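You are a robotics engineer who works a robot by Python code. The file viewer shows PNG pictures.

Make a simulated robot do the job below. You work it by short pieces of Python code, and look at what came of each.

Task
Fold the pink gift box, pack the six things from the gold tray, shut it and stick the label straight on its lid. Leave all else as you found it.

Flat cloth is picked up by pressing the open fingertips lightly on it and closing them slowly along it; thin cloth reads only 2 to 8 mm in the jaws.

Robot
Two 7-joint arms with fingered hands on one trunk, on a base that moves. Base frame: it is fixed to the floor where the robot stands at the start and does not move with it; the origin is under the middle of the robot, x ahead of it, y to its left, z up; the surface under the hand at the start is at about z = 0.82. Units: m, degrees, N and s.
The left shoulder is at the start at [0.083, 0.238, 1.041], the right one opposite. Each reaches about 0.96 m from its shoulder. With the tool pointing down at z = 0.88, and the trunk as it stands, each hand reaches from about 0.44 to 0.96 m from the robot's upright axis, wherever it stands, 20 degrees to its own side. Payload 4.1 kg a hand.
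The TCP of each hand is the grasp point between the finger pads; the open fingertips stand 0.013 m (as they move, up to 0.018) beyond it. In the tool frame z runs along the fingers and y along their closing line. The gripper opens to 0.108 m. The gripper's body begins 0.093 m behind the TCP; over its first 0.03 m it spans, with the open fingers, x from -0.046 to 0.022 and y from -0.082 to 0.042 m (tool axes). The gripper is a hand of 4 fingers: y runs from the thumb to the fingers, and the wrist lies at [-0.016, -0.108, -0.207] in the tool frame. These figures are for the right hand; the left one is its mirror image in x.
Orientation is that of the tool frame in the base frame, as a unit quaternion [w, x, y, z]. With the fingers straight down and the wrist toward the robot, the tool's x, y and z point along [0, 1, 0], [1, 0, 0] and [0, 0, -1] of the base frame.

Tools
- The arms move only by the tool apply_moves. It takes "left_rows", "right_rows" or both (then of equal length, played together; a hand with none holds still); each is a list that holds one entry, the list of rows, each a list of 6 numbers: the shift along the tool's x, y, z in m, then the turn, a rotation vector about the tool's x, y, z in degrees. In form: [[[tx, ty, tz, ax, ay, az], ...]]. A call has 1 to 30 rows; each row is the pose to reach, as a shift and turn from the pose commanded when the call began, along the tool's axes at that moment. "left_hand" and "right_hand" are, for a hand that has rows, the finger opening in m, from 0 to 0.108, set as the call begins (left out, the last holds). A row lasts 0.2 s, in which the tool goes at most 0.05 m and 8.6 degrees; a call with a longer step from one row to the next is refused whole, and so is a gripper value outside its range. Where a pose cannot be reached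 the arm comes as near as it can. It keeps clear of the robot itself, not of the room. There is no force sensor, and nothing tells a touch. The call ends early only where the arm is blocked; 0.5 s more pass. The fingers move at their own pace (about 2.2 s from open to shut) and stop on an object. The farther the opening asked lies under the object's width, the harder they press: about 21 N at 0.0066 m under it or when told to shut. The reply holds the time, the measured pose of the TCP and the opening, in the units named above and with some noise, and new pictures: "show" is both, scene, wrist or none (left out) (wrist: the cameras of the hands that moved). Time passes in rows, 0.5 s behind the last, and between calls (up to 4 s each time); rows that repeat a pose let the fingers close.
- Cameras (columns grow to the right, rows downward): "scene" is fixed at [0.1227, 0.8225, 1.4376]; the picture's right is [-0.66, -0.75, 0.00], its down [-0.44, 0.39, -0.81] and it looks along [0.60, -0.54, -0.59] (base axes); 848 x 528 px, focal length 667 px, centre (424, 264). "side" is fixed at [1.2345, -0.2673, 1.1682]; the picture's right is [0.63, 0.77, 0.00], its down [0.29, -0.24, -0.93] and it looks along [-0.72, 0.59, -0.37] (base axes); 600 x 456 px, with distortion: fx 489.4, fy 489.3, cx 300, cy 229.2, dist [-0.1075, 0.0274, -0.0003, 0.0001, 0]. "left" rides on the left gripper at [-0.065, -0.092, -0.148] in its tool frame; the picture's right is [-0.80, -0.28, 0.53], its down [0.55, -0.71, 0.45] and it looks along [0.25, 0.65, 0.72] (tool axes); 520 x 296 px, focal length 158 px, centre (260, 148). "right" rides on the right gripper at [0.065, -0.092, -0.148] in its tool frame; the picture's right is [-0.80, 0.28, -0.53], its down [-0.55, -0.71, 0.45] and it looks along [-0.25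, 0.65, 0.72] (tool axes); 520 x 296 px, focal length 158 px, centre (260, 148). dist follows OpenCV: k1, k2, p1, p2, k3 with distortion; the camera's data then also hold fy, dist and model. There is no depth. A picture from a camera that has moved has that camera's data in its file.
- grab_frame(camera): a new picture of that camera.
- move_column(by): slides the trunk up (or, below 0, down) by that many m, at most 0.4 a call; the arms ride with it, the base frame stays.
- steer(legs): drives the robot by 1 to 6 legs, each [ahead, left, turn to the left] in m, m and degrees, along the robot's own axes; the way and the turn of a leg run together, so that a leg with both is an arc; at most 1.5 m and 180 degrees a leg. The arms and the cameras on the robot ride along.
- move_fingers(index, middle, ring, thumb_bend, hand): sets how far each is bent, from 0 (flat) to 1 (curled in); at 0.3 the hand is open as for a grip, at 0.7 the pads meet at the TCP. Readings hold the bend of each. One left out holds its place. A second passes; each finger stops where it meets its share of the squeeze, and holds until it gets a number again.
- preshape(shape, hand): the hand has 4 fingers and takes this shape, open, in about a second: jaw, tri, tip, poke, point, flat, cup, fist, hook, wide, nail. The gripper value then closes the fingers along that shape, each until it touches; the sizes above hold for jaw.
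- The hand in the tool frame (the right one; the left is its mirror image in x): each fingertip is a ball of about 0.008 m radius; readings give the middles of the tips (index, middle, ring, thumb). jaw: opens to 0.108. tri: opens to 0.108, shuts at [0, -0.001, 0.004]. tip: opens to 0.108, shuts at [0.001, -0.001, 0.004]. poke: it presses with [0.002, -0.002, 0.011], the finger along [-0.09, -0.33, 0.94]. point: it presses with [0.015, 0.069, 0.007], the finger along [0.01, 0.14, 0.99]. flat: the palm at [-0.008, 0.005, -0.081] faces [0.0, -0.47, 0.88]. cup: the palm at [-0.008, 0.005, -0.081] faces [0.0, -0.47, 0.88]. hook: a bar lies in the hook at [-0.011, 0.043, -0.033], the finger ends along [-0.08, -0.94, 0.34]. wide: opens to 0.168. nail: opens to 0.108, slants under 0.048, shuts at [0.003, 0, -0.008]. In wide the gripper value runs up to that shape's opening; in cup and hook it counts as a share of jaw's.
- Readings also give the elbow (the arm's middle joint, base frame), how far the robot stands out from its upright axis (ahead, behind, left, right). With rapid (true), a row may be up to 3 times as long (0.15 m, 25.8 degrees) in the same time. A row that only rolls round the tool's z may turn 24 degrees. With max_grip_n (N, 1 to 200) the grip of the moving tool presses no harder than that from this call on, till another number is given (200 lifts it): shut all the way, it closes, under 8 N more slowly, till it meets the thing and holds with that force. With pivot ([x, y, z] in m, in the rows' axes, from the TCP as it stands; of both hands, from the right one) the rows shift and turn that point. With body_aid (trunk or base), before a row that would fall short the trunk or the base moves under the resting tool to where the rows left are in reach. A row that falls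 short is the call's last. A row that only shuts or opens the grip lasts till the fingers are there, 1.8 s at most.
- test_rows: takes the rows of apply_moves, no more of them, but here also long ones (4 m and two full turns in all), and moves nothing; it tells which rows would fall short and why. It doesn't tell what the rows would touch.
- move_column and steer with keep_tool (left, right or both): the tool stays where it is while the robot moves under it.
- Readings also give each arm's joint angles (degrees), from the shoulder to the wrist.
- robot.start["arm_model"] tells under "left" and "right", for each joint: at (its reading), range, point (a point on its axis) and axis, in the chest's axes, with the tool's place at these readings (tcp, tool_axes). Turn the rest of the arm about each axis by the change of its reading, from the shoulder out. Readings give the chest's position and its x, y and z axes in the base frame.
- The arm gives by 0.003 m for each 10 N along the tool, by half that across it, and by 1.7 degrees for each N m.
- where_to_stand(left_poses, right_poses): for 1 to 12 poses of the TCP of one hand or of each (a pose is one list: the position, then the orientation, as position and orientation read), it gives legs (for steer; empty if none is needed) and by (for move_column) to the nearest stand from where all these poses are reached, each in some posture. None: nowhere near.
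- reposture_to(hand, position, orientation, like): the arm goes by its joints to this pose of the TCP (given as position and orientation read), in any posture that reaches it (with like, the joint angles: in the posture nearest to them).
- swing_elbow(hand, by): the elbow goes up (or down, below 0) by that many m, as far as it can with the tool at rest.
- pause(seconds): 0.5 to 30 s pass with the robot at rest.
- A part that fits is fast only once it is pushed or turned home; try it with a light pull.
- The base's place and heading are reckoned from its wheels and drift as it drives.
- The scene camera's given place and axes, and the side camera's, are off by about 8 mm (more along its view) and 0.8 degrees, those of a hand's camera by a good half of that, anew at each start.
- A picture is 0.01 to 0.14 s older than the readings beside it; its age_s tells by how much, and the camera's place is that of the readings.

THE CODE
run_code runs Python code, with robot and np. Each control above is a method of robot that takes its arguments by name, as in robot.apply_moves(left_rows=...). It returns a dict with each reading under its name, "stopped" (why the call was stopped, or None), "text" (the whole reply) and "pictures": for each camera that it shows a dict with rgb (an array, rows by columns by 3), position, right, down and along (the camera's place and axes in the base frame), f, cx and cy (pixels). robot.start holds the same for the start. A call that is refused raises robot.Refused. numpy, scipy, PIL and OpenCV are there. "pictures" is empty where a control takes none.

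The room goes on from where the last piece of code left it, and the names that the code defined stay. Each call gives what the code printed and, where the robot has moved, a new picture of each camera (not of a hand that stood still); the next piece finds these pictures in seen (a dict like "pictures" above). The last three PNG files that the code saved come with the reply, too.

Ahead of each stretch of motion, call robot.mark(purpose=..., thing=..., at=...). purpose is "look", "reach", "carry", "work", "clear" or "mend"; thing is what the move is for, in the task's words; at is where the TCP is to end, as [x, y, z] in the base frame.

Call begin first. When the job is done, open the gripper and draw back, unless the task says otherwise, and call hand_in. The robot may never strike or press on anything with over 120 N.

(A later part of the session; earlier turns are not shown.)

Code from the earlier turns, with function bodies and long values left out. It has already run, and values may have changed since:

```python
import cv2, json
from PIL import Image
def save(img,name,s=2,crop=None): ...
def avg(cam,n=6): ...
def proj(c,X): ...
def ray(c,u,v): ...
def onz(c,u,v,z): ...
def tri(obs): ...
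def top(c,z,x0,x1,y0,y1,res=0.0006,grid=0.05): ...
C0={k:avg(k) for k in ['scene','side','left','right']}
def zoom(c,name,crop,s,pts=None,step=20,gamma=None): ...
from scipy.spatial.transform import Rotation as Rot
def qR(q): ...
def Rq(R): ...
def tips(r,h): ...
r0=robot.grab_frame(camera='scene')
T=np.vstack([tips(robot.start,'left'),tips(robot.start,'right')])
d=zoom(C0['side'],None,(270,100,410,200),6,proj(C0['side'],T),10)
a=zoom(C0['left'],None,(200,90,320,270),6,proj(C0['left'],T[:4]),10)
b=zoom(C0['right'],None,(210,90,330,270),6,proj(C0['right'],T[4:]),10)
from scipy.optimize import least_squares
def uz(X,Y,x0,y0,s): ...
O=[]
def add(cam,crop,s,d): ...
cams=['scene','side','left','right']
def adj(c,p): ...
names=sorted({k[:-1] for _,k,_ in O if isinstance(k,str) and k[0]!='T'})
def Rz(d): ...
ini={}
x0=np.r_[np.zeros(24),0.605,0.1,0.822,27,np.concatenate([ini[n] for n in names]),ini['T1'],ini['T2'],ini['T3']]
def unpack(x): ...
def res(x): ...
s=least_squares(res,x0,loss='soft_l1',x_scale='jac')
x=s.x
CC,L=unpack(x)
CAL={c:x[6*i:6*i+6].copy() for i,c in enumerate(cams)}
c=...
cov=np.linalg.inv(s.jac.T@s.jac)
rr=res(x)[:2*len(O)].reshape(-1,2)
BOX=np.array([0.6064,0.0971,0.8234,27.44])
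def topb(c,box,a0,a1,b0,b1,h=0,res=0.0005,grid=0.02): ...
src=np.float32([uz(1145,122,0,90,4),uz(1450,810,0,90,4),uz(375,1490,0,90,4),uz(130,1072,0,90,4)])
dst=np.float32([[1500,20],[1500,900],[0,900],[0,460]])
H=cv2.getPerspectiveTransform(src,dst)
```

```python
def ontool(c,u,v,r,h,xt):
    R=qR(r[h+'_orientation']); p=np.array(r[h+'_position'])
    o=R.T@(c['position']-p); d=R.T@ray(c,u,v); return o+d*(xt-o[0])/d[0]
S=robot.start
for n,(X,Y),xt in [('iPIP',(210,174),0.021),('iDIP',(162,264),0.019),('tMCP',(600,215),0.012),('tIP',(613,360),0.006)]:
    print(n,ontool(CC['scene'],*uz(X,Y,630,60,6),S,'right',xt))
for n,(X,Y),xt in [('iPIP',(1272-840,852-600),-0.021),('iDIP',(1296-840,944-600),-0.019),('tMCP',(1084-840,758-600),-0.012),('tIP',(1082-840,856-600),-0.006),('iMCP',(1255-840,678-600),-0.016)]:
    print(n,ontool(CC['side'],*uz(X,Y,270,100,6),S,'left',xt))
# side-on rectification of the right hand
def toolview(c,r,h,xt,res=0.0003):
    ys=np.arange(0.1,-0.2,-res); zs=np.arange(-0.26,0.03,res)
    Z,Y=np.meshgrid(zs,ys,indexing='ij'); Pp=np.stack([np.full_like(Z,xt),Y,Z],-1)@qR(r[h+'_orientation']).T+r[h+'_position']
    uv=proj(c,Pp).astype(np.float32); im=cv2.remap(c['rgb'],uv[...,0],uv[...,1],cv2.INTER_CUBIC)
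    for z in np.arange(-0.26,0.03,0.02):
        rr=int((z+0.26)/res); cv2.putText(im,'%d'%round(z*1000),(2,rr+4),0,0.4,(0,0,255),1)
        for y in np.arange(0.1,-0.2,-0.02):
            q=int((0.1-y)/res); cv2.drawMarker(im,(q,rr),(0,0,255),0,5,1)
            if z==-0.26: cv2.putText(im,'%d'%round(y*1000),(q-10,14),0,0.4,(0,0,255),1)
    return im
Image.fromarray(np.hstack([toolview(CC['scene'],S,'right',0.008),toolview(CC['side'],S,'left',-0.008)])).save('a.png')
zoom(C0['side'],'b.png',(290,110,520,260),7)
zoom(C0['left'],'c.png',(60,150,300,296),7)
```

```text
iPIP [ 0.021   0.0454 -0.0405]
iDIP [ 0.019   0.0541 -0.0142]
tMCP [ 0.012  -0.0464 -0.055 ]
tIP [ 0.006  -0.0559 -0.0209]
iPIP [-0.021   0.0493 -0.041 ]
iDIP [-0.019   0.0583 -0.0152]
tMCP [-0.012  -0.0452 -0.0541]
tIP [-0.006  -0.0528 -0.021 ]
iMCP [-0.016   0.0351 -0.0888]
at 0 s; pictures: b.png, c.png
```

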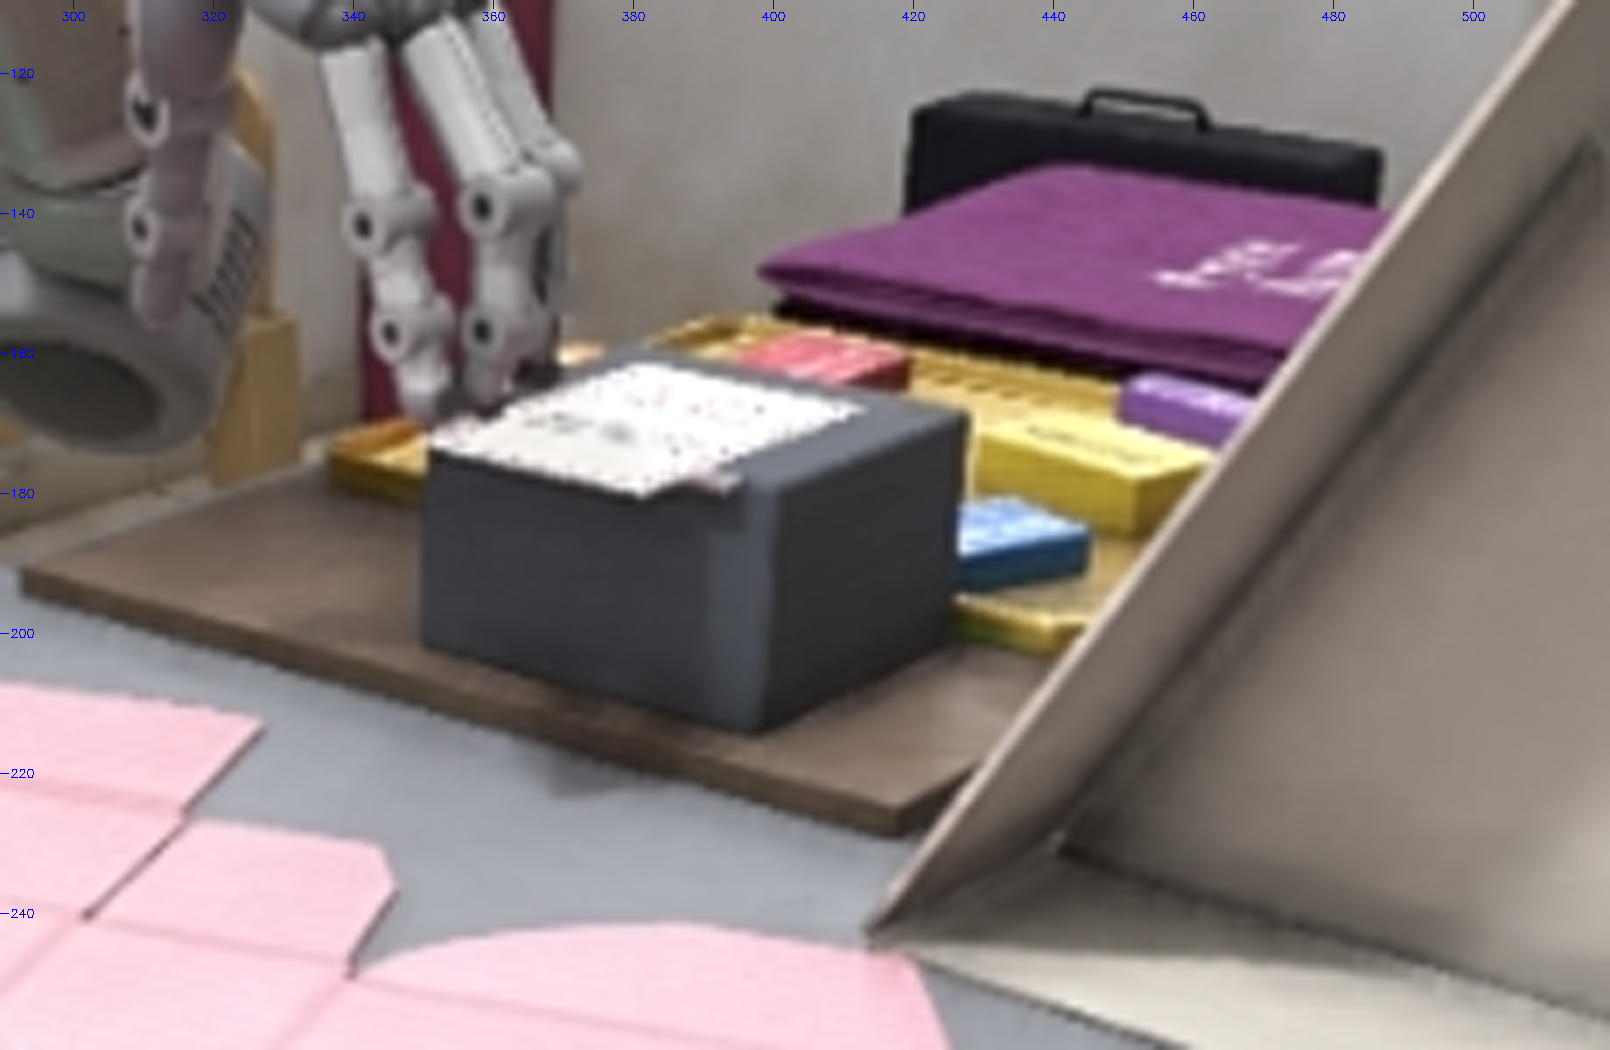

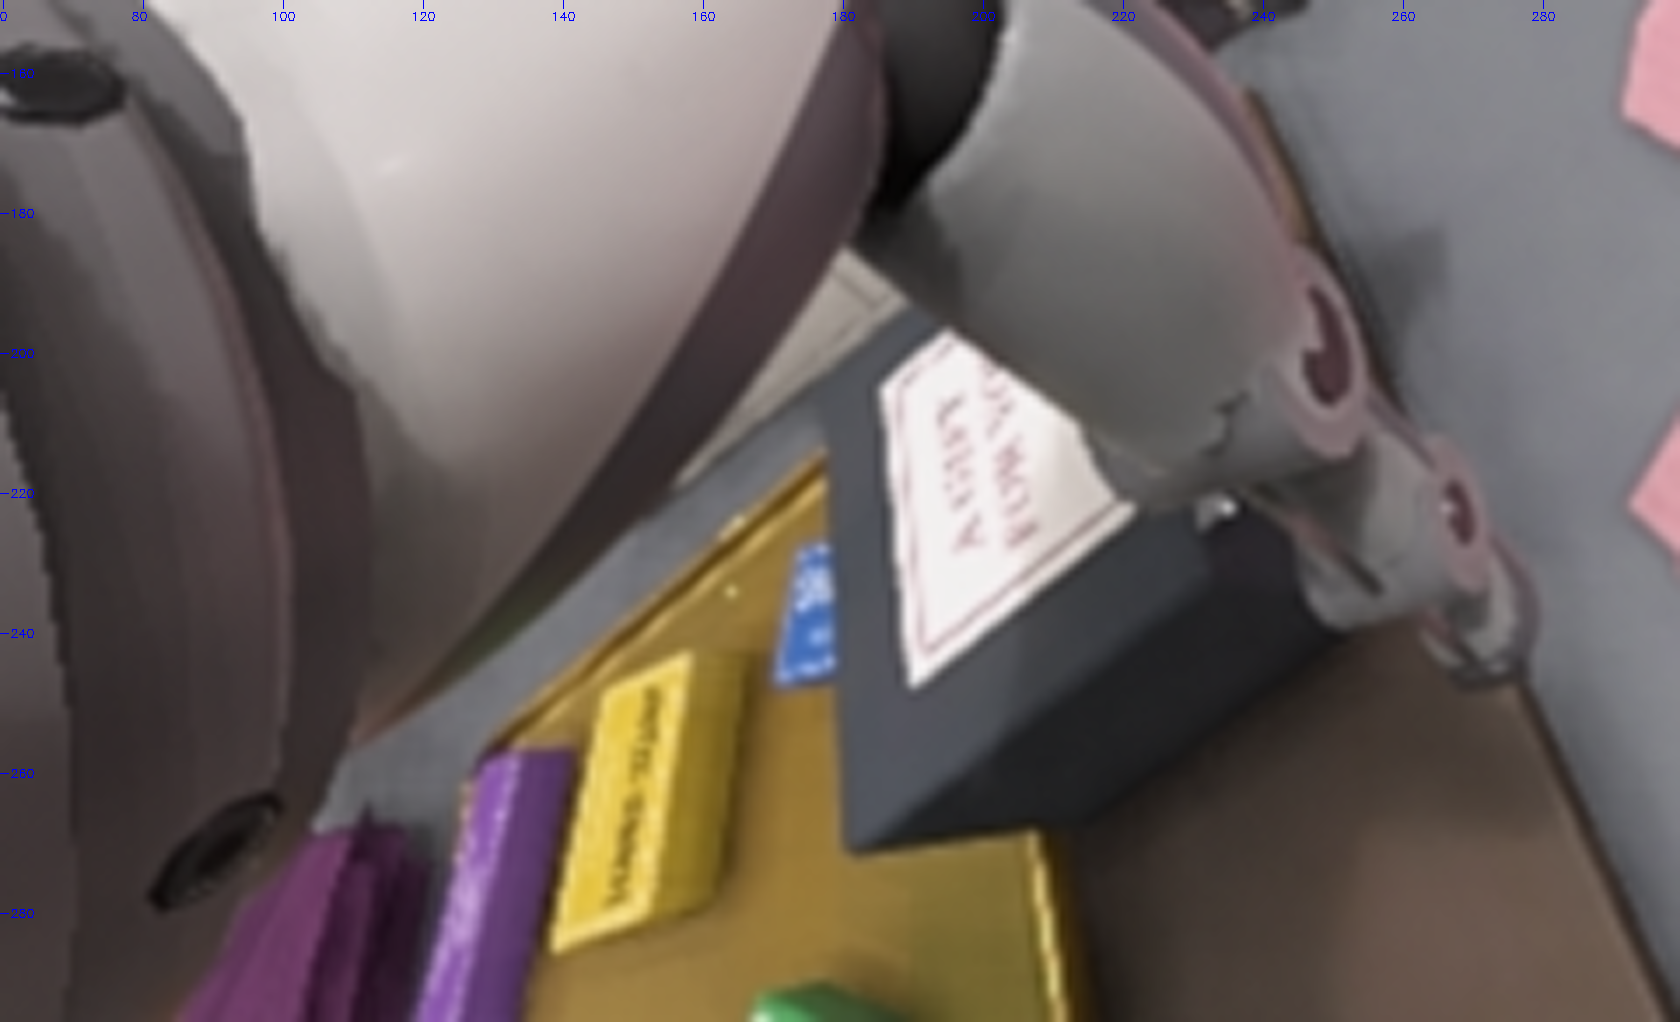

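View /workdir/runs/start0/a.png

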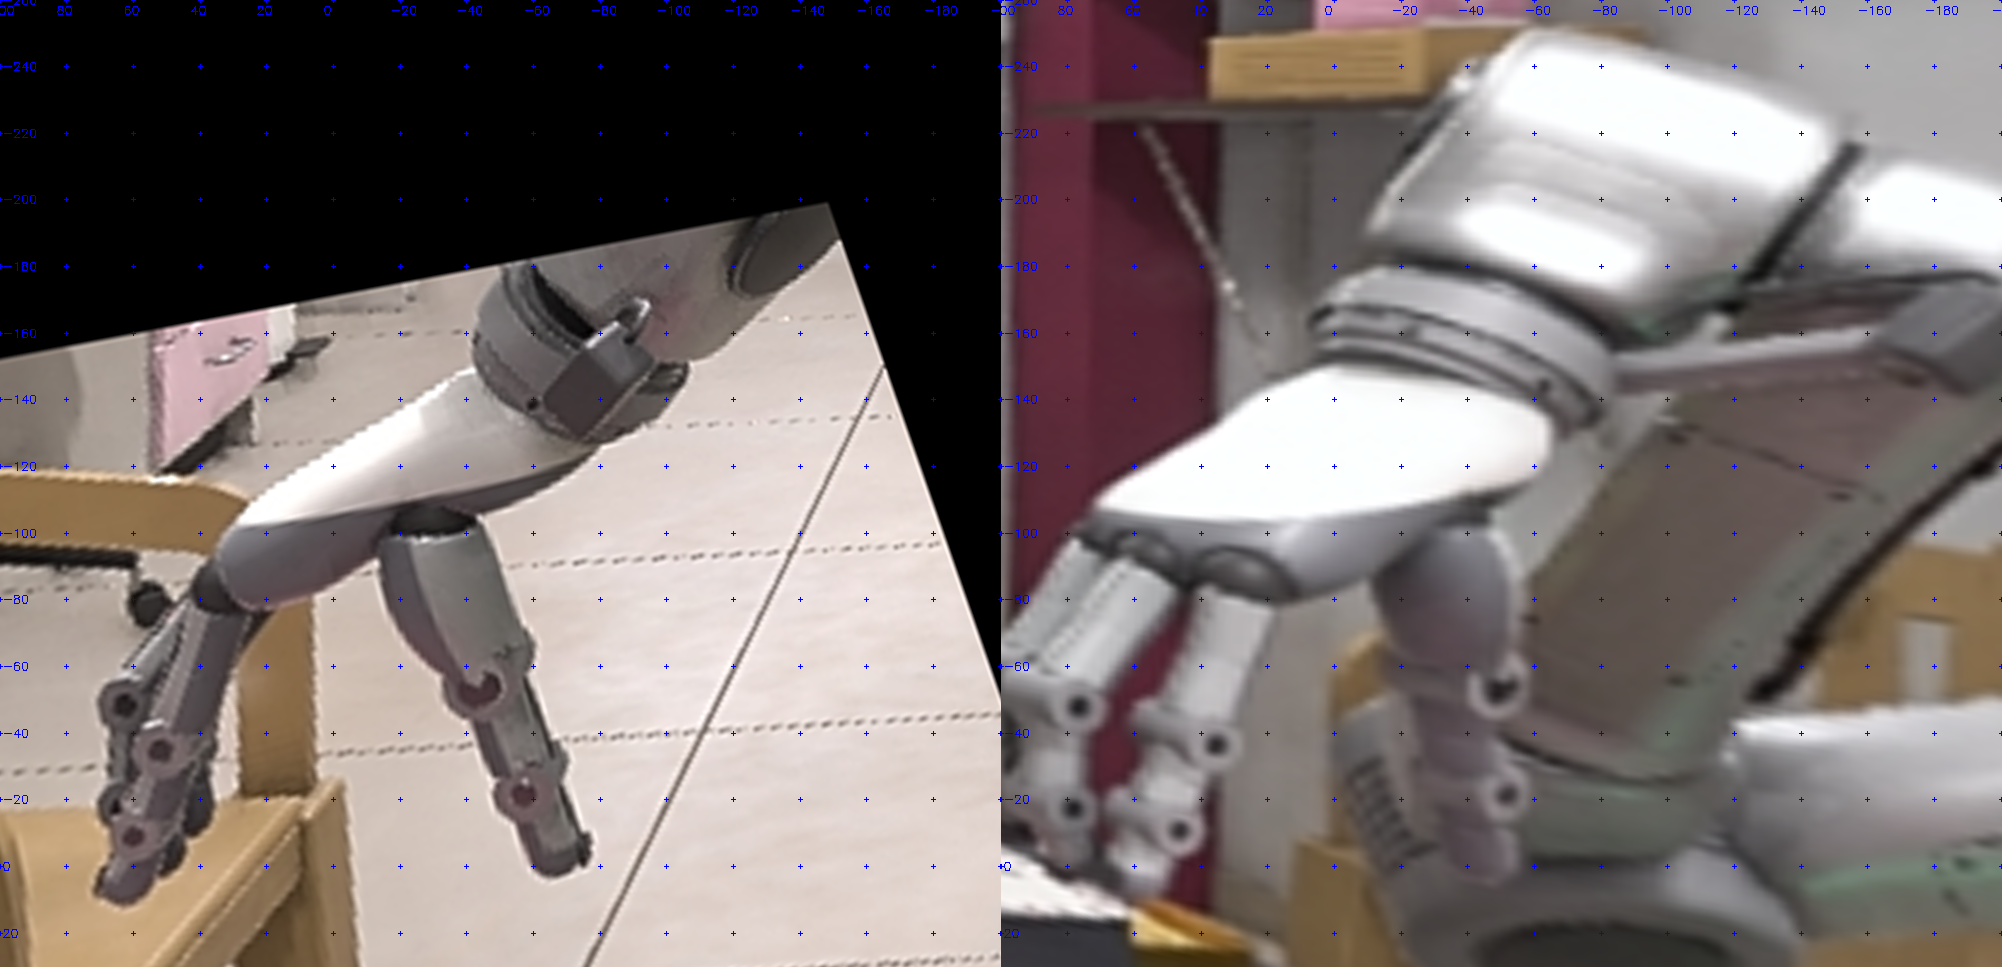

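```python
AM=robot.start['arm_model']
def skew(w): return np.array([[0,-w[2],w[1]],[w[2],0,-w[0]],[-w[1],w[0],0]])
ARM={}
for h in ['left','right']:
    m=AM[h]; ax=np.array(m['axis']); ax/=np.linalg.norm(ax,axis=1)[:,None]
    Rt=np.array(m['tool_axes']).T; U,_,Vt=np.linalg.svd(Rt)
    ARM[h]=dict(q0=np.array(m['at']),lim=np.array(m['range']),pt=np.array(m['point']),ax=ax,p=np.array(m['tcp']),R=U@Vt,K=[skew(a) for a in ax])
def fk(h,q,chest):
    m=ARM[h]; R=np.eye(3); t=np.array(chest,float); pts=[];axs=[]
    for i in range(7):
        pts.append(R@m['pt'][i]+t); axs.append(R@m['ax'][i])
        th=np.radians(q[i]-m['q0'][i]); K=m['K'][i]; Ri=np.eye(3)+np.sin(th)*K+(1-np.cos(th))*K@K
        t=t+R@(m['pt'][i]-Ri@m['pt'][i]); R=R@Ri
    return R@m['p']+t,R@m['R'],np.array(pts),np.array(axs)
def ik(h,p,R,q,chest,it=60,null=0.0):
    lim=ARM[h]['lim']; q=np.array(q,float); mid=lim.mean(1); half=(lim[:,1]-lim[:,0])/2
    for k in range(it):
        pp,RR,pts,axs=fk(h,q,chest)
        e=np.r_[p-pp,0.25*Rot.from_matrix(R@RR.T).as_rotvec()]
        J=np.vstack([np.cross(axs,pp-pts).T,0.25*axs.T])
        Ji=J.T@np.linalg.inv(J@J.T+1e-4*np.eye(6))
        dq=Ji@e
        if null and k<it-5:
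            u=(q-mid)/half; dq+=(np.eye(7)-Ji@J)@(-null*u**5)
        dq=np.degrees(dq); dq*=min(1,12/np.abs(dq).max())
        q=np.clip(q+dq,lim[:,0]+1,lim[:,1]-1)
        if not null and np.linalg.norm(e)<1e-4: break
    return q,np.linalg.norm(e),np.min(np.minimum(q-lim[:,0],lim[:,1]-q))
def Rx(d): return Rot.from_euler('x',d,degrees=True).as_matrix()
def Ry(d): return Rot.from_euler('y',d,degrees=True).as_matrix()
R_DOWN=np.array([[0,1,0],[1,0,0],[0,0,-1.]]).T
def ori(yaw,pitch=0,roll=0):
    # yaw: heading of tool y ; pitch>0: fingers point forward (along heading); roll>0: fingers point to the left of heading
    return Rz(yaw)@Rx(roll)@Ry(-pitch)@R_DOWN
print(ori(0,30,0)[:,2],ori(0,0,30)[:,2])
def b2w(a,b,h=0,box=None):
    box=BOX if box is None else box
    return box[:3]+Rz(box[3])@np.array([a,b,h])/1000
def w2b(p,box=None):
    box=BOX if box is None else box
    return (np.asarray(p)-box[:3])@Rz(box[3])*1000
ch0=np.array(S['chest position'])
tests=[('left',b2w(-125,60,10),ori(27,10)),('left',b2w(-30,60,60),ori(27,-20)),('left',b2w(350,0,10),ori(27,-10)),('left',b2w(0,250,10),ori(-63,10)),('left',b2w(0,90,60),ori(-63,-10)),('left',b2w(0,50,10),ori(-20,0)),('left',np.array([0.6,0.75,0.86]),ori(0)),
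('right',b2w(30,-60,10),ori(50,0)),('right',b2w(-125,-50,10),ori(27,10)),('right',b2w(0,-260,10),ori(117,20)),('right',b2w(0,-90,60),ori(117,-10)),('right',b2w(350,-50,10),ori(27,-10))]
for dz in [0,0.15,0.25,0.35]:
    print('dz',dz)
    for h,p,R in tests:
        q,e,mg=ik(h,p,R,ARM[h]['q0'],ch0+[0,0,dz],120,0.3)
        print(' ',h,np.round(w2b(p)),np.round(q),round(e,4),round(mg),np.round(fk(h,q,ch0+[0,0,dz])[2][3],2))
```

```text
[ 0.5    0.    -0.866] [ 0.     0.5   -0.866]
dz 0
  left [-125.   60.   10.] [ 104.   41. -107.  143.   58. -104.  159.] 0.0537 1 [0.44 0.33 1.18]
  left [-30.  60.  60.] [100.  61. -91. 127.  86. -80. 114.] 0.0 17 [0.38 0.45 1.19]
  left [350.  -0.  10.] [ 89.  18. -92.  11.  91. -63.  42.] 0.0238 9 [0.47 0.21 1.04]
  left [  0. 250.  10.] [ 11.  77.  -2. 130. 101. -60. -22.] 0.0 14 [0.14 0.61 0.96]
  left [-0. 90. 60.] [ 75.  69. -63. 123.  94. -65.   7.] 0.0 21 [0.34 0.52 1.09]
  left [ 0. 50. 10.] [ 69.  64. -72. 132.  49. -69.  71.] 0.0 12 [0.36 0.51 1.04]
  left [295. 582.  37.] [ 30.  81. -13.  67.  87. -66. -13.] 0.0 49 [0.19 0.6  1.01]
  right [ 30. -60.  10.] [  89.   37.  -82.   79.  -91.   46. -168.] 0.0 4 [ 0.46 -0.33  1.09]
  right [-125.  -50.   10.] [  94.   49.  -84.  125. -132.   64.  -96.] 0.0 19 [ 0.43 -0.39  1.14]
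  right [  -0. -260.   10.] [  82.   16. -146.   10.   87.  114. -168.] 0.5993 1 [ 0.47 -0.23  0.97]
  right [  0. -90.  60.] [  86.   16.  -51.   35.  -84.   96. -171.] 0.4012 1 [ 0.47 -0.21  1.04]
  right [350. -50.  10.] [ 111.  -22.  -77.    3.  -66.   83. -171.] 0.4746 1 [0.35 0.05 1.09]
dz 0.15
  left [-125.   60.   10.] [  0. -10. -40. 120. -50. -97.  46.] 0.0 13 [0.1  0.15 0.81]
  left [-30.  60.  60.] [ 76.  54. -88. 125.  63. -82. 117.] 0.0 19 [0.41 0.45 1.19]
  left [350.  -0.  10.] [ 78.  15. -98.  13.  91. -51.  48.] 0.043 11 [0.46 0.22 1.11]
  left [  0. 250.  10.] [  4.  66. -14. 123.  88. -54. -32.] 0.0 21 [0.12 0.58 1.02]
  left [-0. 90. 60.] [ 56.  62. -63. 121.  74. -60.   7.] 0.0 23 [0.34 0.52 1.13]
  left [ 0. 50. 10.] [ 44.  52. -66. 123.  28. -68.  63.] 0.0 21 [0.32 0.49 1.04]
  left [295. 582.  37.] [ 22.  67.  -5.  62.  75. -60. -20.] 0.0 55 [0.2  0.58 1.06]
  right [ 30. -60.  10.] [  83.   31.  -95.   73.  -94.   30. -167.] 0.0 5 [ 0.47 -0.31  1.18]
  right [-125.  -50.   10.] [  71.   42.  -84.  121. -154.   66.  -99.] 0.0 10 [ 0.43 -0.4   1.13]
  right [  -0. -260.   10.] [  68.   13. -146.    9.   89.  114. -171.] 0.6502 1 [ 0.43 -0.24  1.03]
  right [  0. -90.  60.] [  77.   10.  -57.   24.  -84.   85. -171.] 0.4544 1 [ 0.46 -0.18  1.12]
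  right [350. -50.  10.] [  89.  -22. -104.    3.  -53.   87. -171.] 0.4743 1 [0.37 0.02 1.12]
dz 0.25
  left [-125.   60.   10.] [ -4.  -1. -43. 110. -46. -87.  62.] 0.0 22 [0.07 0.21 0.9 ]
  left [-30.  60.  60.] [ 60.  48. -83. 117.  49. -83. 114.] 0.0 27 [0.39 0.45 1.19]
  left [350.  -0.  10.] [  70.   14. -103.   14.   92.  -43.   53.] 0.077 12 [0.45 0.23 1.16]
  left [  0. 250.  10.] [  3.  56. -20. 113.  83. -52. -43.] 0.0 31 [0.12 0.55 1.07]
  left [-0. 90. 60.] [ 45.  54. -62. 113.  64. -58.   2.] 0.0 31 [0.32 0.5  1.15]
  left [ 0. 50. 10.] [ 28.  41. -56. 111.  18. -64.  50.] 0.0 33 [0.27 0.45 1.03]
  left [295. 582.  37.] [ 25.  56.   0.  48.  69. -56. -32.] 0.0 46 [0.23 0.54 1.11]
  right [ 30. -60.  10.] [  75.   25.  -99.   62.  -93.   23. -171.] 0.009 1 [ 0.46 -0.28  1.21]
  right [-125.  -50.   10.] [  56.   38.  -82.  112. -163.   61. -104.] 0.0155 1 [ 0.4  -0.4   1.14]
  right [  -0. -260.   10.] [  74.   15. -146.   27.   84.  114. -171.] 0.6949 1 [ 0.45 -0.25  1.17]
  right [  0. -90.  60.] [  75.   -1.  -81.    3.  -58.   79. -171.] 0.523 1 [ 0.43 -0.12  1.18]
  right [350. -50.  10.] [  86.  -11. -146.   15.  -15.   51. -170.] 0.3089 1 [ 0.42 -0.06  1.2 ]
dz 0.35
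  left [-125.   60.   10.] [ -3.   4. -47.  95. -45. -78.  78.] 0.0 27 [0.07 0.25 1.  ]
  left [-30.  60.  60.] [ 45.  40. -76. 104.  36. -82. 105.] 0.0 33 [0.35 0.43 1.19]
  left [350.  -0.  10.] [  63.   17. -113.   25.   89.  -34.   69.] 0.1282 23 [0.43 0.26 1.22]
  left [  0. 250.  10.] [  3.  46. -22.  99.  82. -51. -56.] 0.0 45 [0.12 0.51 1.12]
  left [-0. 90. 60.] [ 35.  45. -58. 102.  56. -56.  -7.] 0.0 42 [0.3  0.47 1.17]
  left [ 0. 50. 10.] [ 19.  30. -51.  96.  11. -54.  40.] 0.0 48 [0.22 0.4  1.07]
  left [295. 582.  37.] [ 32.  53. -18.  29.  89. -43. -47.] 0.0191 27 [0.27 0.52 1.21]
  right [ 30. -60.  10.] [  61.   16.  -88.   45.  -90.   22. -171.] 0.1016 1 [ 0.42 -0.26  1.21]
  right [-125.  -50.   10.] [  41.   33.  -75.  100. -163.   52. -113.] 0.0662 1 [ 0.34 -0.39  1.15]
  right [  -0. -260.   10.] [  54.   11. -146.    9.   90.  114. -171.] 0.728 1 [ 0.38 -0.25  1.15]
  right [  0. -90.  60.] [  67.    0. -127.    3.   -7.   70. -171.] 0.5586 1 [ 0.41 -0.15  1.21]
  right [350. -50.  10.] [  84.  -12. -145.   16.   22.   41. -171.] 0.4346 1 [ 0.41 -0.06  1.29]
at 0 s; pictures: none, as the robot has not moved
```

```python
tn=np.array([np.cos(np.radians(9.35)),np.sin(np.radians(9.35)),0]); tm=np.array([-tn[1],tn[0],0])
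T1,T2,T3=[np.r_[x[-6+2*i:len(x)-4+2*i],0] for i in range(3)]
N0=T1@tn; M0=(T2@tm+T3@tm)/2
def NM(p): return np.array([(p@tn-N0),(p@tm-M0)])*1000
print(N0,M0,NM(T1),NM(T2),NM(T3),NM(BOX[:3]))
# check the front edge with other points
for c,uv in [('scene',uz(1205,1078,330,130,4)),('scene',uz(1326,912,330,130,4)),('right',uz(2,1222,0,0,5)),('side',uz(1000,43,40,180,4))]:
    print(c,NM(onz(CC[c],*uv,0.8205)))
B1=np.array([0.5785,0.0233,0.8234,0.])
ft=np.array([0.009,0.114,-0.03])
def tipat(p,R,t): return p-R@t
Rt=[('dust',b2w(235,-168,-15,B1),ori(60,28)),('under',b2w(190,-100,35,B1),ori(70,28)),('up',b2w(95,-95,62,B1),ori(88,28)),('over',b2w(54,-95,55,B1),ori(95,28)),
 ('front',b2w(-170,-88,-15,B1),ori(62,28)),('fover',b2w(-90,-88,55,B1),ori(65,28)),('side',b2w(-20,-260,-15,B1),ori(90,28)),('side2',b2w(-20,-90,130,B1),ori(90,28))]
Rt=[(n,tipat(p,R,ft),R) for n,p,R in Rt]+[('pinch',b2w(0,-120,25,B1),ori(90,0)),('pre',b2w(0,-120,90,B1),ori(90,-20))]
Lt=[('h0',b2w(-75,25,10),ori(2)),('h1',b2w(-75,25,10,B1),ori(-25)),('h2',b2w(5,40,10,B1),ori(-80,10))]
for dz in [0,0.1,0.18]:
    print('dz',dz)
    for h,Ls,q in [('right',Rt,[40,40,-40,90,40,-50,0]),('left',Lt,ARM['left']['q0'])]:
        for n,p,R in Ls:
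            q,e,mg=ik(h,p,R,q,ch0+[0,0,dz],120,0.3)
            f=fk(h,q,ch0+[0,0,dz])
            print(' ',h,n,np.round(q),round(e,4),round(mg),np.round(f[2][3],2),np.round(f[2][5],2))
```

```text
0.4245743392402524 -0.2648968181064376 [  0.     132.6645] [130.649  -0.069] [593.8171   0.069 ] [189.5446 262.188 ]
scene [ -2.8542 465.779 ]
scene [ -1.9599 374.7715]
right [  1.9361 311.8799]
side [ 10.5611 610.7039]
dz 0
  right dust [ 42.  34. -13.  72.  89. -63. -52.] 0.0 52 [ 0.35 -0.41  0.83] [ 0.7  -0.4   0.86]
  right under [ 45.  35. -18.  79.  93. -66. -48.] 0.0 49 [ 0.36 -0.41  0.85] [ 0.7  -0.35  0.91]
  right up [ 46.  40. -19.  83. 108. -78. -56.] 0.0 37 [ 0.36 -0.44  0.87] [ 0.69 -0.35  0.94]
  right over [ 45.  41. -21.  84. 113. -82. -60.] 0.0 33 [ 0.36 -0.44  0.87] [ 0.68 -0.35  0.93]
  right front [ 17.  80. -66. 138. -26.  -7.  73.] 0.0 6 [ 0.15 -0.61  0.95] [ 0.3  -0.32  0.86]
  right fover [ 42.  83. -73. 128. -33.   5.  98.] 0.0 16 [ 0.22 -0.6   1.02] [ 0.39 -0.33  0.93]
  right side [ 43.  70. -68.  73. -21.  70.  68.] 0.0 45 [ 0.27 -0.57  0.96] [ 0.58 -0.52  0.86]
  right side2 [ 62.  71. -72.  96. -24.  50.  92.] 0.0 48 [ 0.32 -0.55  1.03] [ 0.58 -0.35  1.01]
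  right pinch [ 87.  60. -91.  93. -49.  49. 122.] 0.0 50 [ 0.39 -0.46  1.11] [ 0.59 -0.2   1.06]
  right pre [104.  53. -98.  88. -56.  64. 136.] 0.0 36 [ 0.41 -0.4   1.19] [ 0.59 -0.13  1.14]
  left h0 [ 87.  54. -91. 140.  47. -86. 112.] 0.0 4 [0.42 0.43 1.1 ] [0.42 0.1  1.04]
  left h1 [ 79.  55. -83. 142.  44. -75.  87.] 0.0 2 [0.41 0.45 1.06] [0.41 0.11 1.04]
  left h2 [ 61.  56. -54. 117.  92. -52. -12.] 0.0 27 [0.37 0.48 0.98] [0.57 0.21 1.02]
dz 0.1
  right dust [ 41.  26.  -8.  57.  87. -63. -68.] 0.0 49 [ 0.36 -0.37  0.91] [ 0.7  -0.4   0.86]
  right under [ 41.  29. -15.  69.  91. -66. -61.] 0.0 49 [ 0.35 -0.38  0.91] [ 0.7  -0.35  0.91]
  right up [ 42.  35. -20.  75. 105. -77. -67.] 0.0 38 [ 0.35 -0.41  0.93] [ 0.69 -0.35  0.94]
  right over [ 41.  36. -23.  76. 109. -81. -71.] 0.0 34 [ 0.35 -0.42  0.93] [ 0.68 -0.35  0.93]
  right front [ -2.  63. -50. 135.  32. -15.   2.] 0.0 9 [ 0.08 -0.57  0.94] [ 0.3  -0.32  0.86]
  right fover [ 29.  74. -72. 127.   4.  -2.  48.] 0.0 17 [ 0.2  -0.59  1.04] [ 0.39 -0.33  0.93]
  right side [ 40.  61. -72.  61. -21.  71.  59.] 0.0 44 [ 0.28 -0.54  1.  ] [ 0.58 -0.52  0.86]
  right side2 [ 51.  64. -70.  91. -28.  49.  85.] 0.0 53 [ 0.31 -0.54  1.06] [ 0.58 -0.35  1.01]
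  right pinch [ 75.  56. -89.  89. -56.  45. 119.] 0.0 53 [ 0.4  -0.46  1.14] [ 0.59 -0.2   1.06]
  right pre [ 94.  50. -97.  89. -64.  58. 138.] 0.0 34 [ 0.43 -0.4   1.23] [ 0.59 -0.13  1.14]
  left h0 [ 67.  48. -88. 134.  30. -90. 107.] 0.0 10 [0.41 0.44 1.07] [0.42 0.1  1.04]
  left h1 [ 60.  48. -82. 136.  27. -77.  81.] 0.0 8 [0.39 0.45 1.04] [0.41 0.11 1.04]
  left h2 [ 54.  52. -60. 113.  85. -46. -17.] 0.0 31 [0.36 0.48 1.03] [0.57 0.21 1.02]
dz 0.18
  right dust [ 51.  20.   3.  22.  86. -65. -95.] 0.0002 20 [ 0.41 -0.32  1.03] [ 0.7  -0.4   0.86]
  right under [ 41.  22. -11.  55.  89. -67. -75.] 0.0 45 [ 0.36 -0.34  0.98] [ 0.7  -0.35  0.91]
  right up [ 40.  29. -20.  63. 102. -78. -78.] 0.0 37 [ 0.35 -0.38  0.99] [ 0.69 -0.35  0.94]
  right over [ 40.  31. -24.  65. 106. -82. -82.] 0.0 33 [ 0.35 -0.39  0.99] [ 0.68 -0.35  0.93]
  right front [ -9.  51. -40. 127.  60. -22. -34.] 0.0 17 [ 0.04 -0.52  0.96] [ 0.3  -0.32  0.86]
  right fover [  8.  57. -42. 126.  69. -24. -26.] 0.0 18 [ 0.14 -0.55  1.  ] [ 0.39 -0.33  0.93]
  right side [ 26.  41. -16.  63. 111. -87. -95.] 0.0 28 [ 0.26 -0.47  0.97] [ 0.58 -0.52  0.86]
  right side2 [ 27.  42. -21. 101. 105. -71. -59.] 0.0 43 [ 0.26 -0.47  0.98] [ 0.58 -0.35  1.01]
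  right pinch [ 50.  47. -58. 106.  86. -59. -32.] 0.0 38 [ 0.36 -0.46  1.08] [ 0.59 -0.2   1.06]
  right pre [ 73.  48. -76. 109.  86. -67. -15.] 0.0 35 [ 0.42 -0.42  1.19] [ 0.59 -0.13  1.14]
  left h0 [ 46.  41. -77. 126.  15. -92.  93.] 0.0 18 [0.35 0.43 1.02] [0.42 0.1  1.04]
  left h1 [ 44.  42. -76. 128.  17. -76.  71.] 0.0 16 [0.34 0.44 1.02] [0.41 0.11 1.04]
  left h2 [  83.   49. -121.  102.   30.    8.   46.] 0.0 26 [0.42 0.42 1.23] [0.57 0.21 1.02]
at 0 s; pictures: none, as the robot has not moved
```

```python
from scipy.spatial.transform import Slerp
from scipy.interpolate import PchipInterpolator
CMD={h:(np.array(S[h+'_position']),qR(S[h+'_orientation'])) for h in ['left','right']}
LAST=S
def meas(h,r=None):
    r=r or LAST; return np.array(r[h+'_position']),qR(r[h+'_orientation'])
def sync(h): CMD[h]=meas(h)
def rep(r,hs=('left','right')):
    global LAST
    LAST=r
    print('t',r['clock'],'stopped',r['stopped'],'chest',r.get('chest position'))
    for h in hs:
        p,R=meas(h); pc,Rc=CMD[h]
        print(' ',h,'p',p,'err mm',np.round((p-pc)*1000,1),'deg',np.round(np.degrees(Rot.from_matrix(R@Rc.T).as_rotvec()),1),'w',r[h+'_grip_width'],r[h+'_shape'],r[h+'_bend'],'q',r[h+'_joint angles'],'elb',r[h+'_elbow'])
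def cam(name,n=3):
    return adj(avg(name,n),CAL[name])
robot.mark(purpose='reach',thing='pink gift box',at=[0.70,-0.32,0.95])
r=robot.move_column(by=0.15,keep_tool='both'); rep(r)
r=robot.preshape(shape='flat',hand='right'); rep(r); print(r['text'])
c1=cam('scene');c2=cam('side')
Image.fromarray(toolview(c1,r,'right',0.008)).save('a.png')
```

```text
t 2.7 stopped None chest [0.0039, 0.0011, 1.183]
  left p [0.5743 0.3526 0.9448] err mm [ 0.2  0.3 -0.4] deg [-0.1  0.1 -0. ] w 0.1077 jaw [0.3, 0.3, 0.3, 0.3] q [20.6, 47.5, -8.8, 129.3, 38.5, -97.2, 38.5] elb [0.2251, 0.5095, 0.9572]
  right p [ 0.5562 -0.0805  1.0208] err mm [ 1.1 -0.1 -1. ] deg [0. 0. 0.] w 0.1075 jaw [0.3, 0.3, 0.3, 0.3] q [81.4, 51.7, -61.9, 117.2, -120.0, 91.0, -100.1] elb [0.4221, -0.431, 1.2268]
t 3.6 stopped None chest [0.0039, 0.0011, 1.183]
  left p [0.5742 0.3526 0.9454] err mm [0.1 0.3 0.2] deg [-0.1 -0.1  0. ] w 0.1077 jaw [0.3, 0.3, 0.3, 0.3] q [20.6, 47.5, -8.8, 129.3, 38.6, -97.2, 38.5] elb [0.2251, 0.5095, 0.9572]
  right p [ 0.5565 -0.0813  1.0202] err mm [ 1.4 -0.9 -1.6] deg [0. 0. 0.] w 0.0001 flat [0.03, 0.03, 0.03, 0.73] q [81.4, 51.7, -61.9, 117.2, -120.0, 91.0, -100.1] elb [0.4215, -0.4321, 1.224]
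clock: 3.6
left_position: [0.5742, 0.3526, 0.9454]
left_orientation: [0.001, 0.708, 0.707, -0.001]
left_grip_width: 0.1077
left_shape: jaw
left_bend: [0.3, 0.3, 0.3, 0.3]
left_fingertips: [[-0.009, 0.0604, 0.0035], [0.0105, 0.062, 0.0041], [0.0276, 0.0616, -0.001], [0.0065, -0.0609, 0.0018]]
left_joint angles: [20.6, 47.5, -8.8, 129.3, 38.6, -97.2, 38.5]
left_elbow: [0.2251, 0.5095, 0.9572]
right_position: [0.5565, -0.0813, 1.0202]
right_orientation: [0.0, 0.707, 0.707, 0.0]
right_grip_width: 0.0001
right_shape: flat
right_bend: [0.03, 0.03, 0.03, 0.73]
right_fingertips: [[0.0122, 0.0981, -0.0197], [-0.0106, 0.1099, -0.0162], [-0.0357, 0.1019, -0.0225], [0.013, 0.0491, -0.0258]]
right_joint angles: [81.4, 51.7, -61.9, 117.2, -120.0, 91.0, -100.1]
right_elbow: [0.4215, -0.4321, 1.224]
trunk travel left (down, up): [-0.693, 0.247]
robot x, y, heading: [-0.0004, 0.0025, -0.1]
stands out: [0.677, 0.289, 0.593, 0.497]
chest position: [0.0039, 0.0011, 1.183]
chest axes: [[1.0, 0.0, -0.0038], [0.0, 1.0, -0.0008], [0.0038, 0.0008, 1.0]]
at 4 s; pictures: scene, right, side, a.png
```

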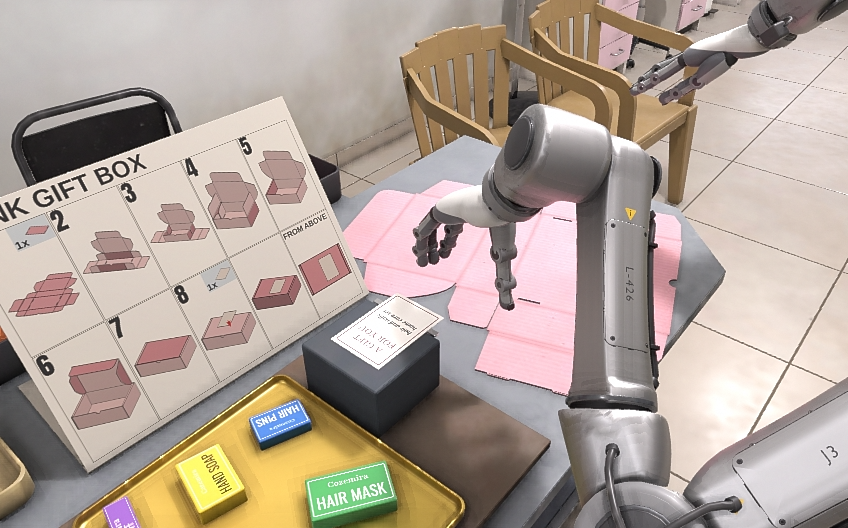

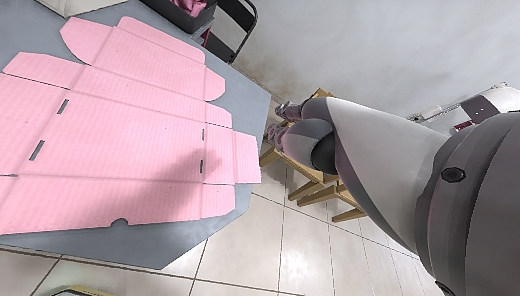

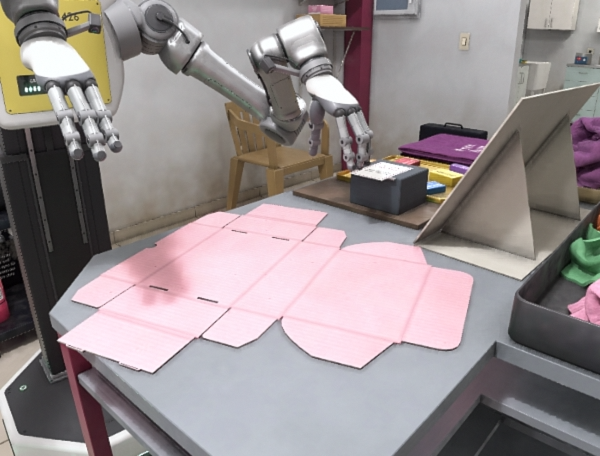

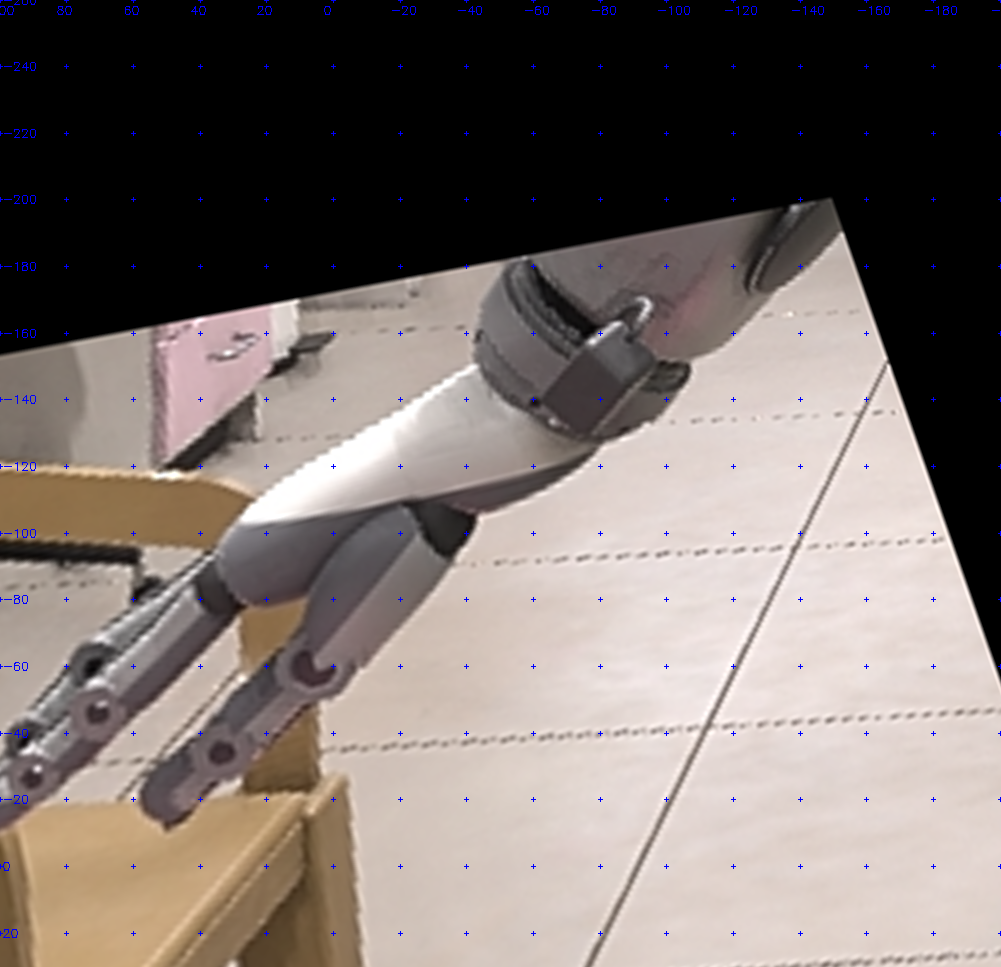

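```python
def chest(): return np.array(LAST['chest position'])
def qnow(h): return np.array(LAST[h+'_joint angles'])
print(fk('right',qnow('right'),chest())[0],LAST['right_position'])
print('chair legs',onz(CC['scene'],675,203,0),onz(CC['scene'],627,190,0.2))
FT=np.array([[0.0122,0.0981,-0.0197],[-0.0106,0.1099,-0.0162],[-0.0357,0.1019,-0.0225],[0.013,0.0491,-0.0258]])
Rw=ori(65,36); pw=tipat(np.array([0.78,-0.24,0.90]),Rw,FT[1]); print(pw)
for seed in ([40,30,-15,70,90,-63,-60],[60,40,-70,70,-30,70,60],[60,40,-60,70,-90,63,120],[80,50,-100,70,-60,80,-170]):
    q,e,mg=ik('right',pw,Rw,seed,chest(),120,0.3); print('q',np.round(q),e,mg)
    if e<1e-3:
        for t in np.linspace(0,1,9):
            p,R,pts,_=fk('right',qnow('right')*(1-t)+q*t,chest()); print('   ',np.round(p,2),np.round(p+R@FT[1],2),np.round(pts[3],2))
```

```text
[ 0.5529 -0.0813  1.0244] [0.5565, -0.0813, 1.0202]
chair legs [ 1.2316 -1.5147  0.    ] [ 1.2456 -1.1412  0.2   ]
[ 0.7368 -0.3075  0.8223]
q [ 37.  33.   2.  58.  98. -77. -75.] 6.148728959465952e-12 38.3082105785946
    [ 0.55 -0.08  1.02] [ 0.66 -0.09  1.04] [ 0.42 -0.43  1.23]
    [0.49 0.03 1.08] [0.6  0.03 1.05] [ 0.42 -0.43  1.19]
    [0.5  0.08 1.24] [0.58 0.11 1.17] [ 0.42 -0.43  1.16]
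    [0.6  0.02 1.39] [0.66 0.08 1.32] [ 0.42 -0.43  1.12]
    [ 0.77 -0.15  1.43] [ 0.81 -0.06  1.37] [ 0.41 -0.42  1.09]
    [ 0.9  -0.32  1.3 ] [ 0.93 -0.22  1.27] [ 0.39 -0.42  1.05]
    [ 0.92 -0.41  1.07] [ 0.95 -0.3   1.09] [ 0.38 -0.42  1.02]
    [ 0.85 -0.38  0.89] [ 0.89 -0.29  0.93] [ 0.36 -0.42  0.99]
    [ 0.74 -0.31  0.82] [ 0.78 -0.24  0.9 ] [ 0.33 -0.42  0.96]
q [ 46.  48. -65.  41. -11.  62.  67.] 1.9763700257534753e-11 38.8916639691501
    [ 0.55 -0.08  1.02] [ 0.66 -0.09  1.04] [ 0.42 -0.43  1.23]
    [ 0.55 -0.07  0.99] [ 0.64 -0.12  0.97] [ 0.42 -0.43  1.2 ]
    [ 0.56 -0.06  0.98] [ 0.6  -0.14  0.91] [ 0.41 -0.44  1.17]
    [ 0.59 -0.06  0.96] [ 0.56 -0.13  0.88] [ 0.41 -0.45  1.15]
    [ 0.62 -0.08  0.94] [ 0.54 -0.11  0.88] [ 0.4  -0.45  1.12]
    [ 0.66 -0.11  0.92] [ 0.56 -0.09  0.89] [ 0.39 -0.46  1.1 ]
    [ 0.7  -0.17  0.89] [ 0.61 -0.1   0.91] [ 0.37 -0.46  1.07]
    [ 0.72 -0.23  0.85] [ 0.7  -0.14  0.92] [ 0.36 -0.47  1.05]
    [ 0.74 -0.31  0.82] [ 0.78 -0.24  0.9 ] [ 0.34 -0.47  1.03]
q [ 44.  46. -53.  38. -22.  64.  71.] 2.5727509401250673e-11 36.08644866776654
    [ 0.55 -0.08  1.02] [ 0.66 -0.09  1.04] [ 0.42 -0.43  1.23]
    [ 0.56 -0.07  1.  ] [ 0.65 -0.12  0.98] [ 0.42 -0.43  1.2 ]
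    [ 0.58 -0.06  0.99] [ 0.62 -0.14  0.92] [ 0.42 -0.44  1.17]
    [ 0.61 -0.06  0.97] [ 0.58 -0.13  0.89] [ 0.41 -0.44  1.14]
    [ 0.65 -0.08  0.95] [ 0.57 -0.11  0.88] [ 0.4  -0.45  1.11]
    [ 0.68 -0.12  0.93] [ 0.58 -0.09  0.9 ] [ 0.39 -0.45  1.09]
    [ 0.71 -0.17  0.89] [ 0.63 -0.1   0.91] [ 0.37 -0.45  1.06]
    [ 0.73 -0.23  0.86] [ 0.7  -0.14  0.92] [ 0.36 -0.46  1.03]
    [ 0.74 -0.31  0.82] [ 0.78 -0.24  0.9 ] [ 0.34 -0.46  1.01]
q [  61.   34. -146.   15.   83.   98. -169.] 0.6364151991526336 1.0511582321335595
at 4 s; pictures: none, as the robot has not moved
```

```python
Rw=ori(55,30); pw=np.array([0.68,-0.30,0.99])
q,e,mg=ik('right',pw,Rw,[37,33,-10,70,90,-70,-50],chest(),120,0.3); print(q,e,mg)
robot.mark(purpose='reach',thing='pink gift box',at=pw.tolist())
try:
    r=robot.reposture_to(hand='right',position=pw.tolist(),orientation=Rq(Rw),like=q.tolist())
    CMD['right']=(pw,Rw); rep(r); print(r['right_fingertips'])
except robot.Refused as ex: print('refused',ex)
```

```text
[ 28.5671  50.9121  -4.5171 101.611   93.1157 -61.3775 -31.487 ] 1.604238751619928e-13 42.389033312096714
t 9.2 stopped None chest [0.005, -0.0, 1.1858]
  left p [0.575  0.3524 0.9462] err mm [0.9 0.1 1. ] deg [0. 0. 0.] w 0.1077 jaw [0.3, 0.3, 0.3, 0.3] q [20.5, 47.4, -8.9, 129.2, 38.3, -97.0, 38.4] elb [0.224, 0.5078, 0.9548]
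  right p [ 0.6796 -0.3002  0.9895] err mm [-0.4 -0.2 -0.5] deg [ 0.1 -0.1 -0.2] w 0.1039 flat [0.0, 0.0, 0.0, 0.7] q [27.9, 51.3, -4.4, 102.7, 93.1, -60.4, -31.2] elb [0.2582, -0.5191, 0.9995]
[[0.013, 0.1026, -0.0258], [-0.0115, 0.1144, -0.0208], [-0.0353, 0.105, -0.0258], [0.0142, 0.0545, -0.0292]]
at 9 s; pictures: scene, right, side
```

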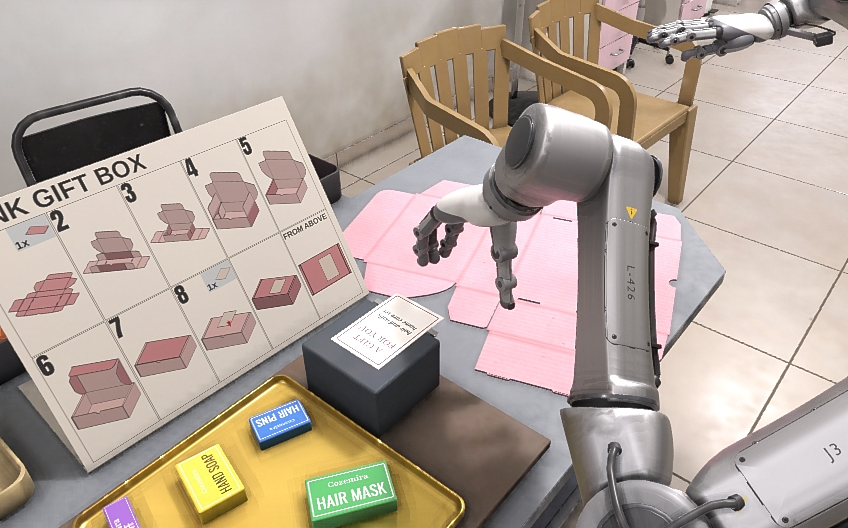

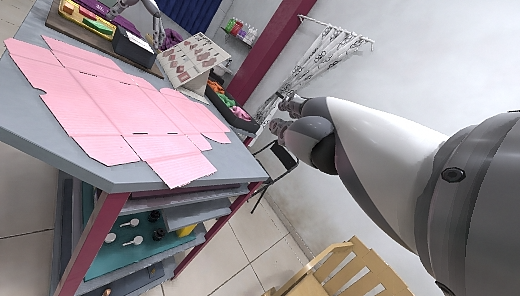

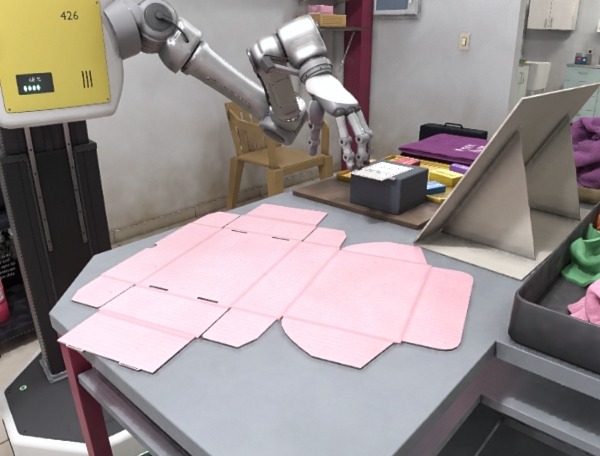

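```python
def sample(h,wps,ref=(0,0,0),start=None):
    """wps: list of (point,R,nrows); point is where tool point ref goes"""
    ref=np.asarray(ref,float); p0,R0=start or CMD[h]
    ps=[p0+R0@ref]+[np.asarray(w[0],float) for w in wps]; Rs=[R0]+[w[1] for w in wps]
    ts=np.cumsum([0]+[w[2] for w in wps]).astype(float); tt=np.arange(1,ts[-1]+1)
    if len(ts)>2: pp=PchipInterpolator(ts,np.array(ps))(tt)
    else:
        u=tt/ts[-1]; u=0.5*u+0.5*(3*u**2-2*u**3); pp=ps[0]+u[:,None]*(ps[1]-ps[0]); tt=u*ts[-1]
    RR=Slerp(ts,Rot.from_matrix(Rs))(np.clip(tt,0,ts[-1])).as_matrix()
    return [(p-R@ref,R) for p,R in zip(pp,RR)]
def torows(h,poses,start=None):
    p0,R0=start or CMD[h]
    return [[float(v) for v in np.r_[R0.T@(p-p0),np.degrees(Rot.from_matrix(R0.T@R).as_rotvec())]] for p,R in poses]
def steps(h,poses):
    P_=[CMD[h]]+poses
    return (max(np.linalg.norm(a[0]-b[0]) for a,b in zip(P_,P_[1:])),max(np.degrees(Rot.from_matrix(a[1].T@b[1]).magnitude()) for a,b in zip(P_,P_[1:])))
def pad(L,R):
    n=max(len(L or []),len(R or []))
    if L: L=L+[L[-1]]*(n-len(L))
    if R: R=R+[R[-1]]*(n-len(R))
    return L,R,n
def test(L=None,R=None):
    L,R,n=pad(L,R); kw={}
    idx=list(range(n)) if n<=30 else sorted(set(np.linspace(0,n-1,30).round().astype(int)))
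    if L: kw['left_rows']=[torows('left',[L[i] for i in idx])]; print('L',n,np.round(steps('left',L),3))
    if R: kw['right_rows']=[torows('right',[R[i] for i in idx])]; print('R',n,np.round(steps('right',R),3))
    print(robot.test_rows(**kw)['text'])
def go(L=None,R=None,lh=None,rh=None,**extra):
    L,R,n=pad(L,R); hs=[h for h,v in (('left',L),('right',R)) if v]
    for h,v in (('left',L),('right',R)):
        if v:
            s_=steps(h,v); assert s_[0]<=0.05 and s_[1]<=8.6,(h,s_)
    for i in range(0,n,30):
        kw=dict(extra)
        if L: kw['left_rows']=[torows('left',L[i:i+30])]
        if R: kw['right_rows']=[torows('right',R[i:i+30])]
        if i==0:
            if lh is not None: kw['left_hand']=lh
            if rh is not None: kw['right_hand']=rh
        r=robot.apply_moves(**kw)
        if L: CMD['left']=L[i:i+30][-1]
        if R: CMD['right']=R[i:i+30][-1]
        if r['stopped'] or 'short' in r['text']:
            print('!!',r['text']); rep(r,hs); raise RuntimeError('stopped')
    rep(r,hs); return r
FT=np.array(LAST['right_fingertips'])
R_=ori(27.44-25,1)
ph=b2w(-75,25,0)
Lp=sample('left',[(ph+[0.003,0.02,0.045],R_,8),(ph+[0,0,0.018],R_,2),(ph+[0,0,0.0100],R_,2)])
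test(L=Lp)
robot.mark(purpose='reach',thing='pink gift box',at=Lp[-1][0].tolist())
r=go(L=Lp); print(r['left_fingertips']); print(tips(r,'left'))
```

```text
L 12 [0.047 0.343]
every row is in reach
left fingertips at the last pose, as now bent (base frame): [[0.59, 0.079, 0.832], [0.59, 0.098, 0.832], [0.589, 0.116, 0.836], [0.467, 0.089, 0.832]]
t 12.8 stopped None chest [0.0029, -0.0002, 1.1847]
  left p [0.5279 0.0869 0.8349] err mm [-0.4  2.2  1.5] deg [0.1 0.1 0.3] w 0.1077 jaw [0.3, 0.3, 0.3, 0.3] q [26.1, 23.0, -49.7, 126.1, 1.6, -104.4, 62.6] elb [0.2663, 0.3515, 0.8714]
[[-0.009, 0.0604, 0.0035], [0.0105, 0.062, 0.0041], [0.0276, 0.0616, -0.001], [0.0065, -0.0609, 0.0018]]
[[0.5887 0.0808 0.8323]
 [0.5894 0.1004 0.8318]
 [0.5881 0.1174 0.8369]
 [0.4668 0.0905 0.8322]]
at 13 s; pictures: scene, left, side
```

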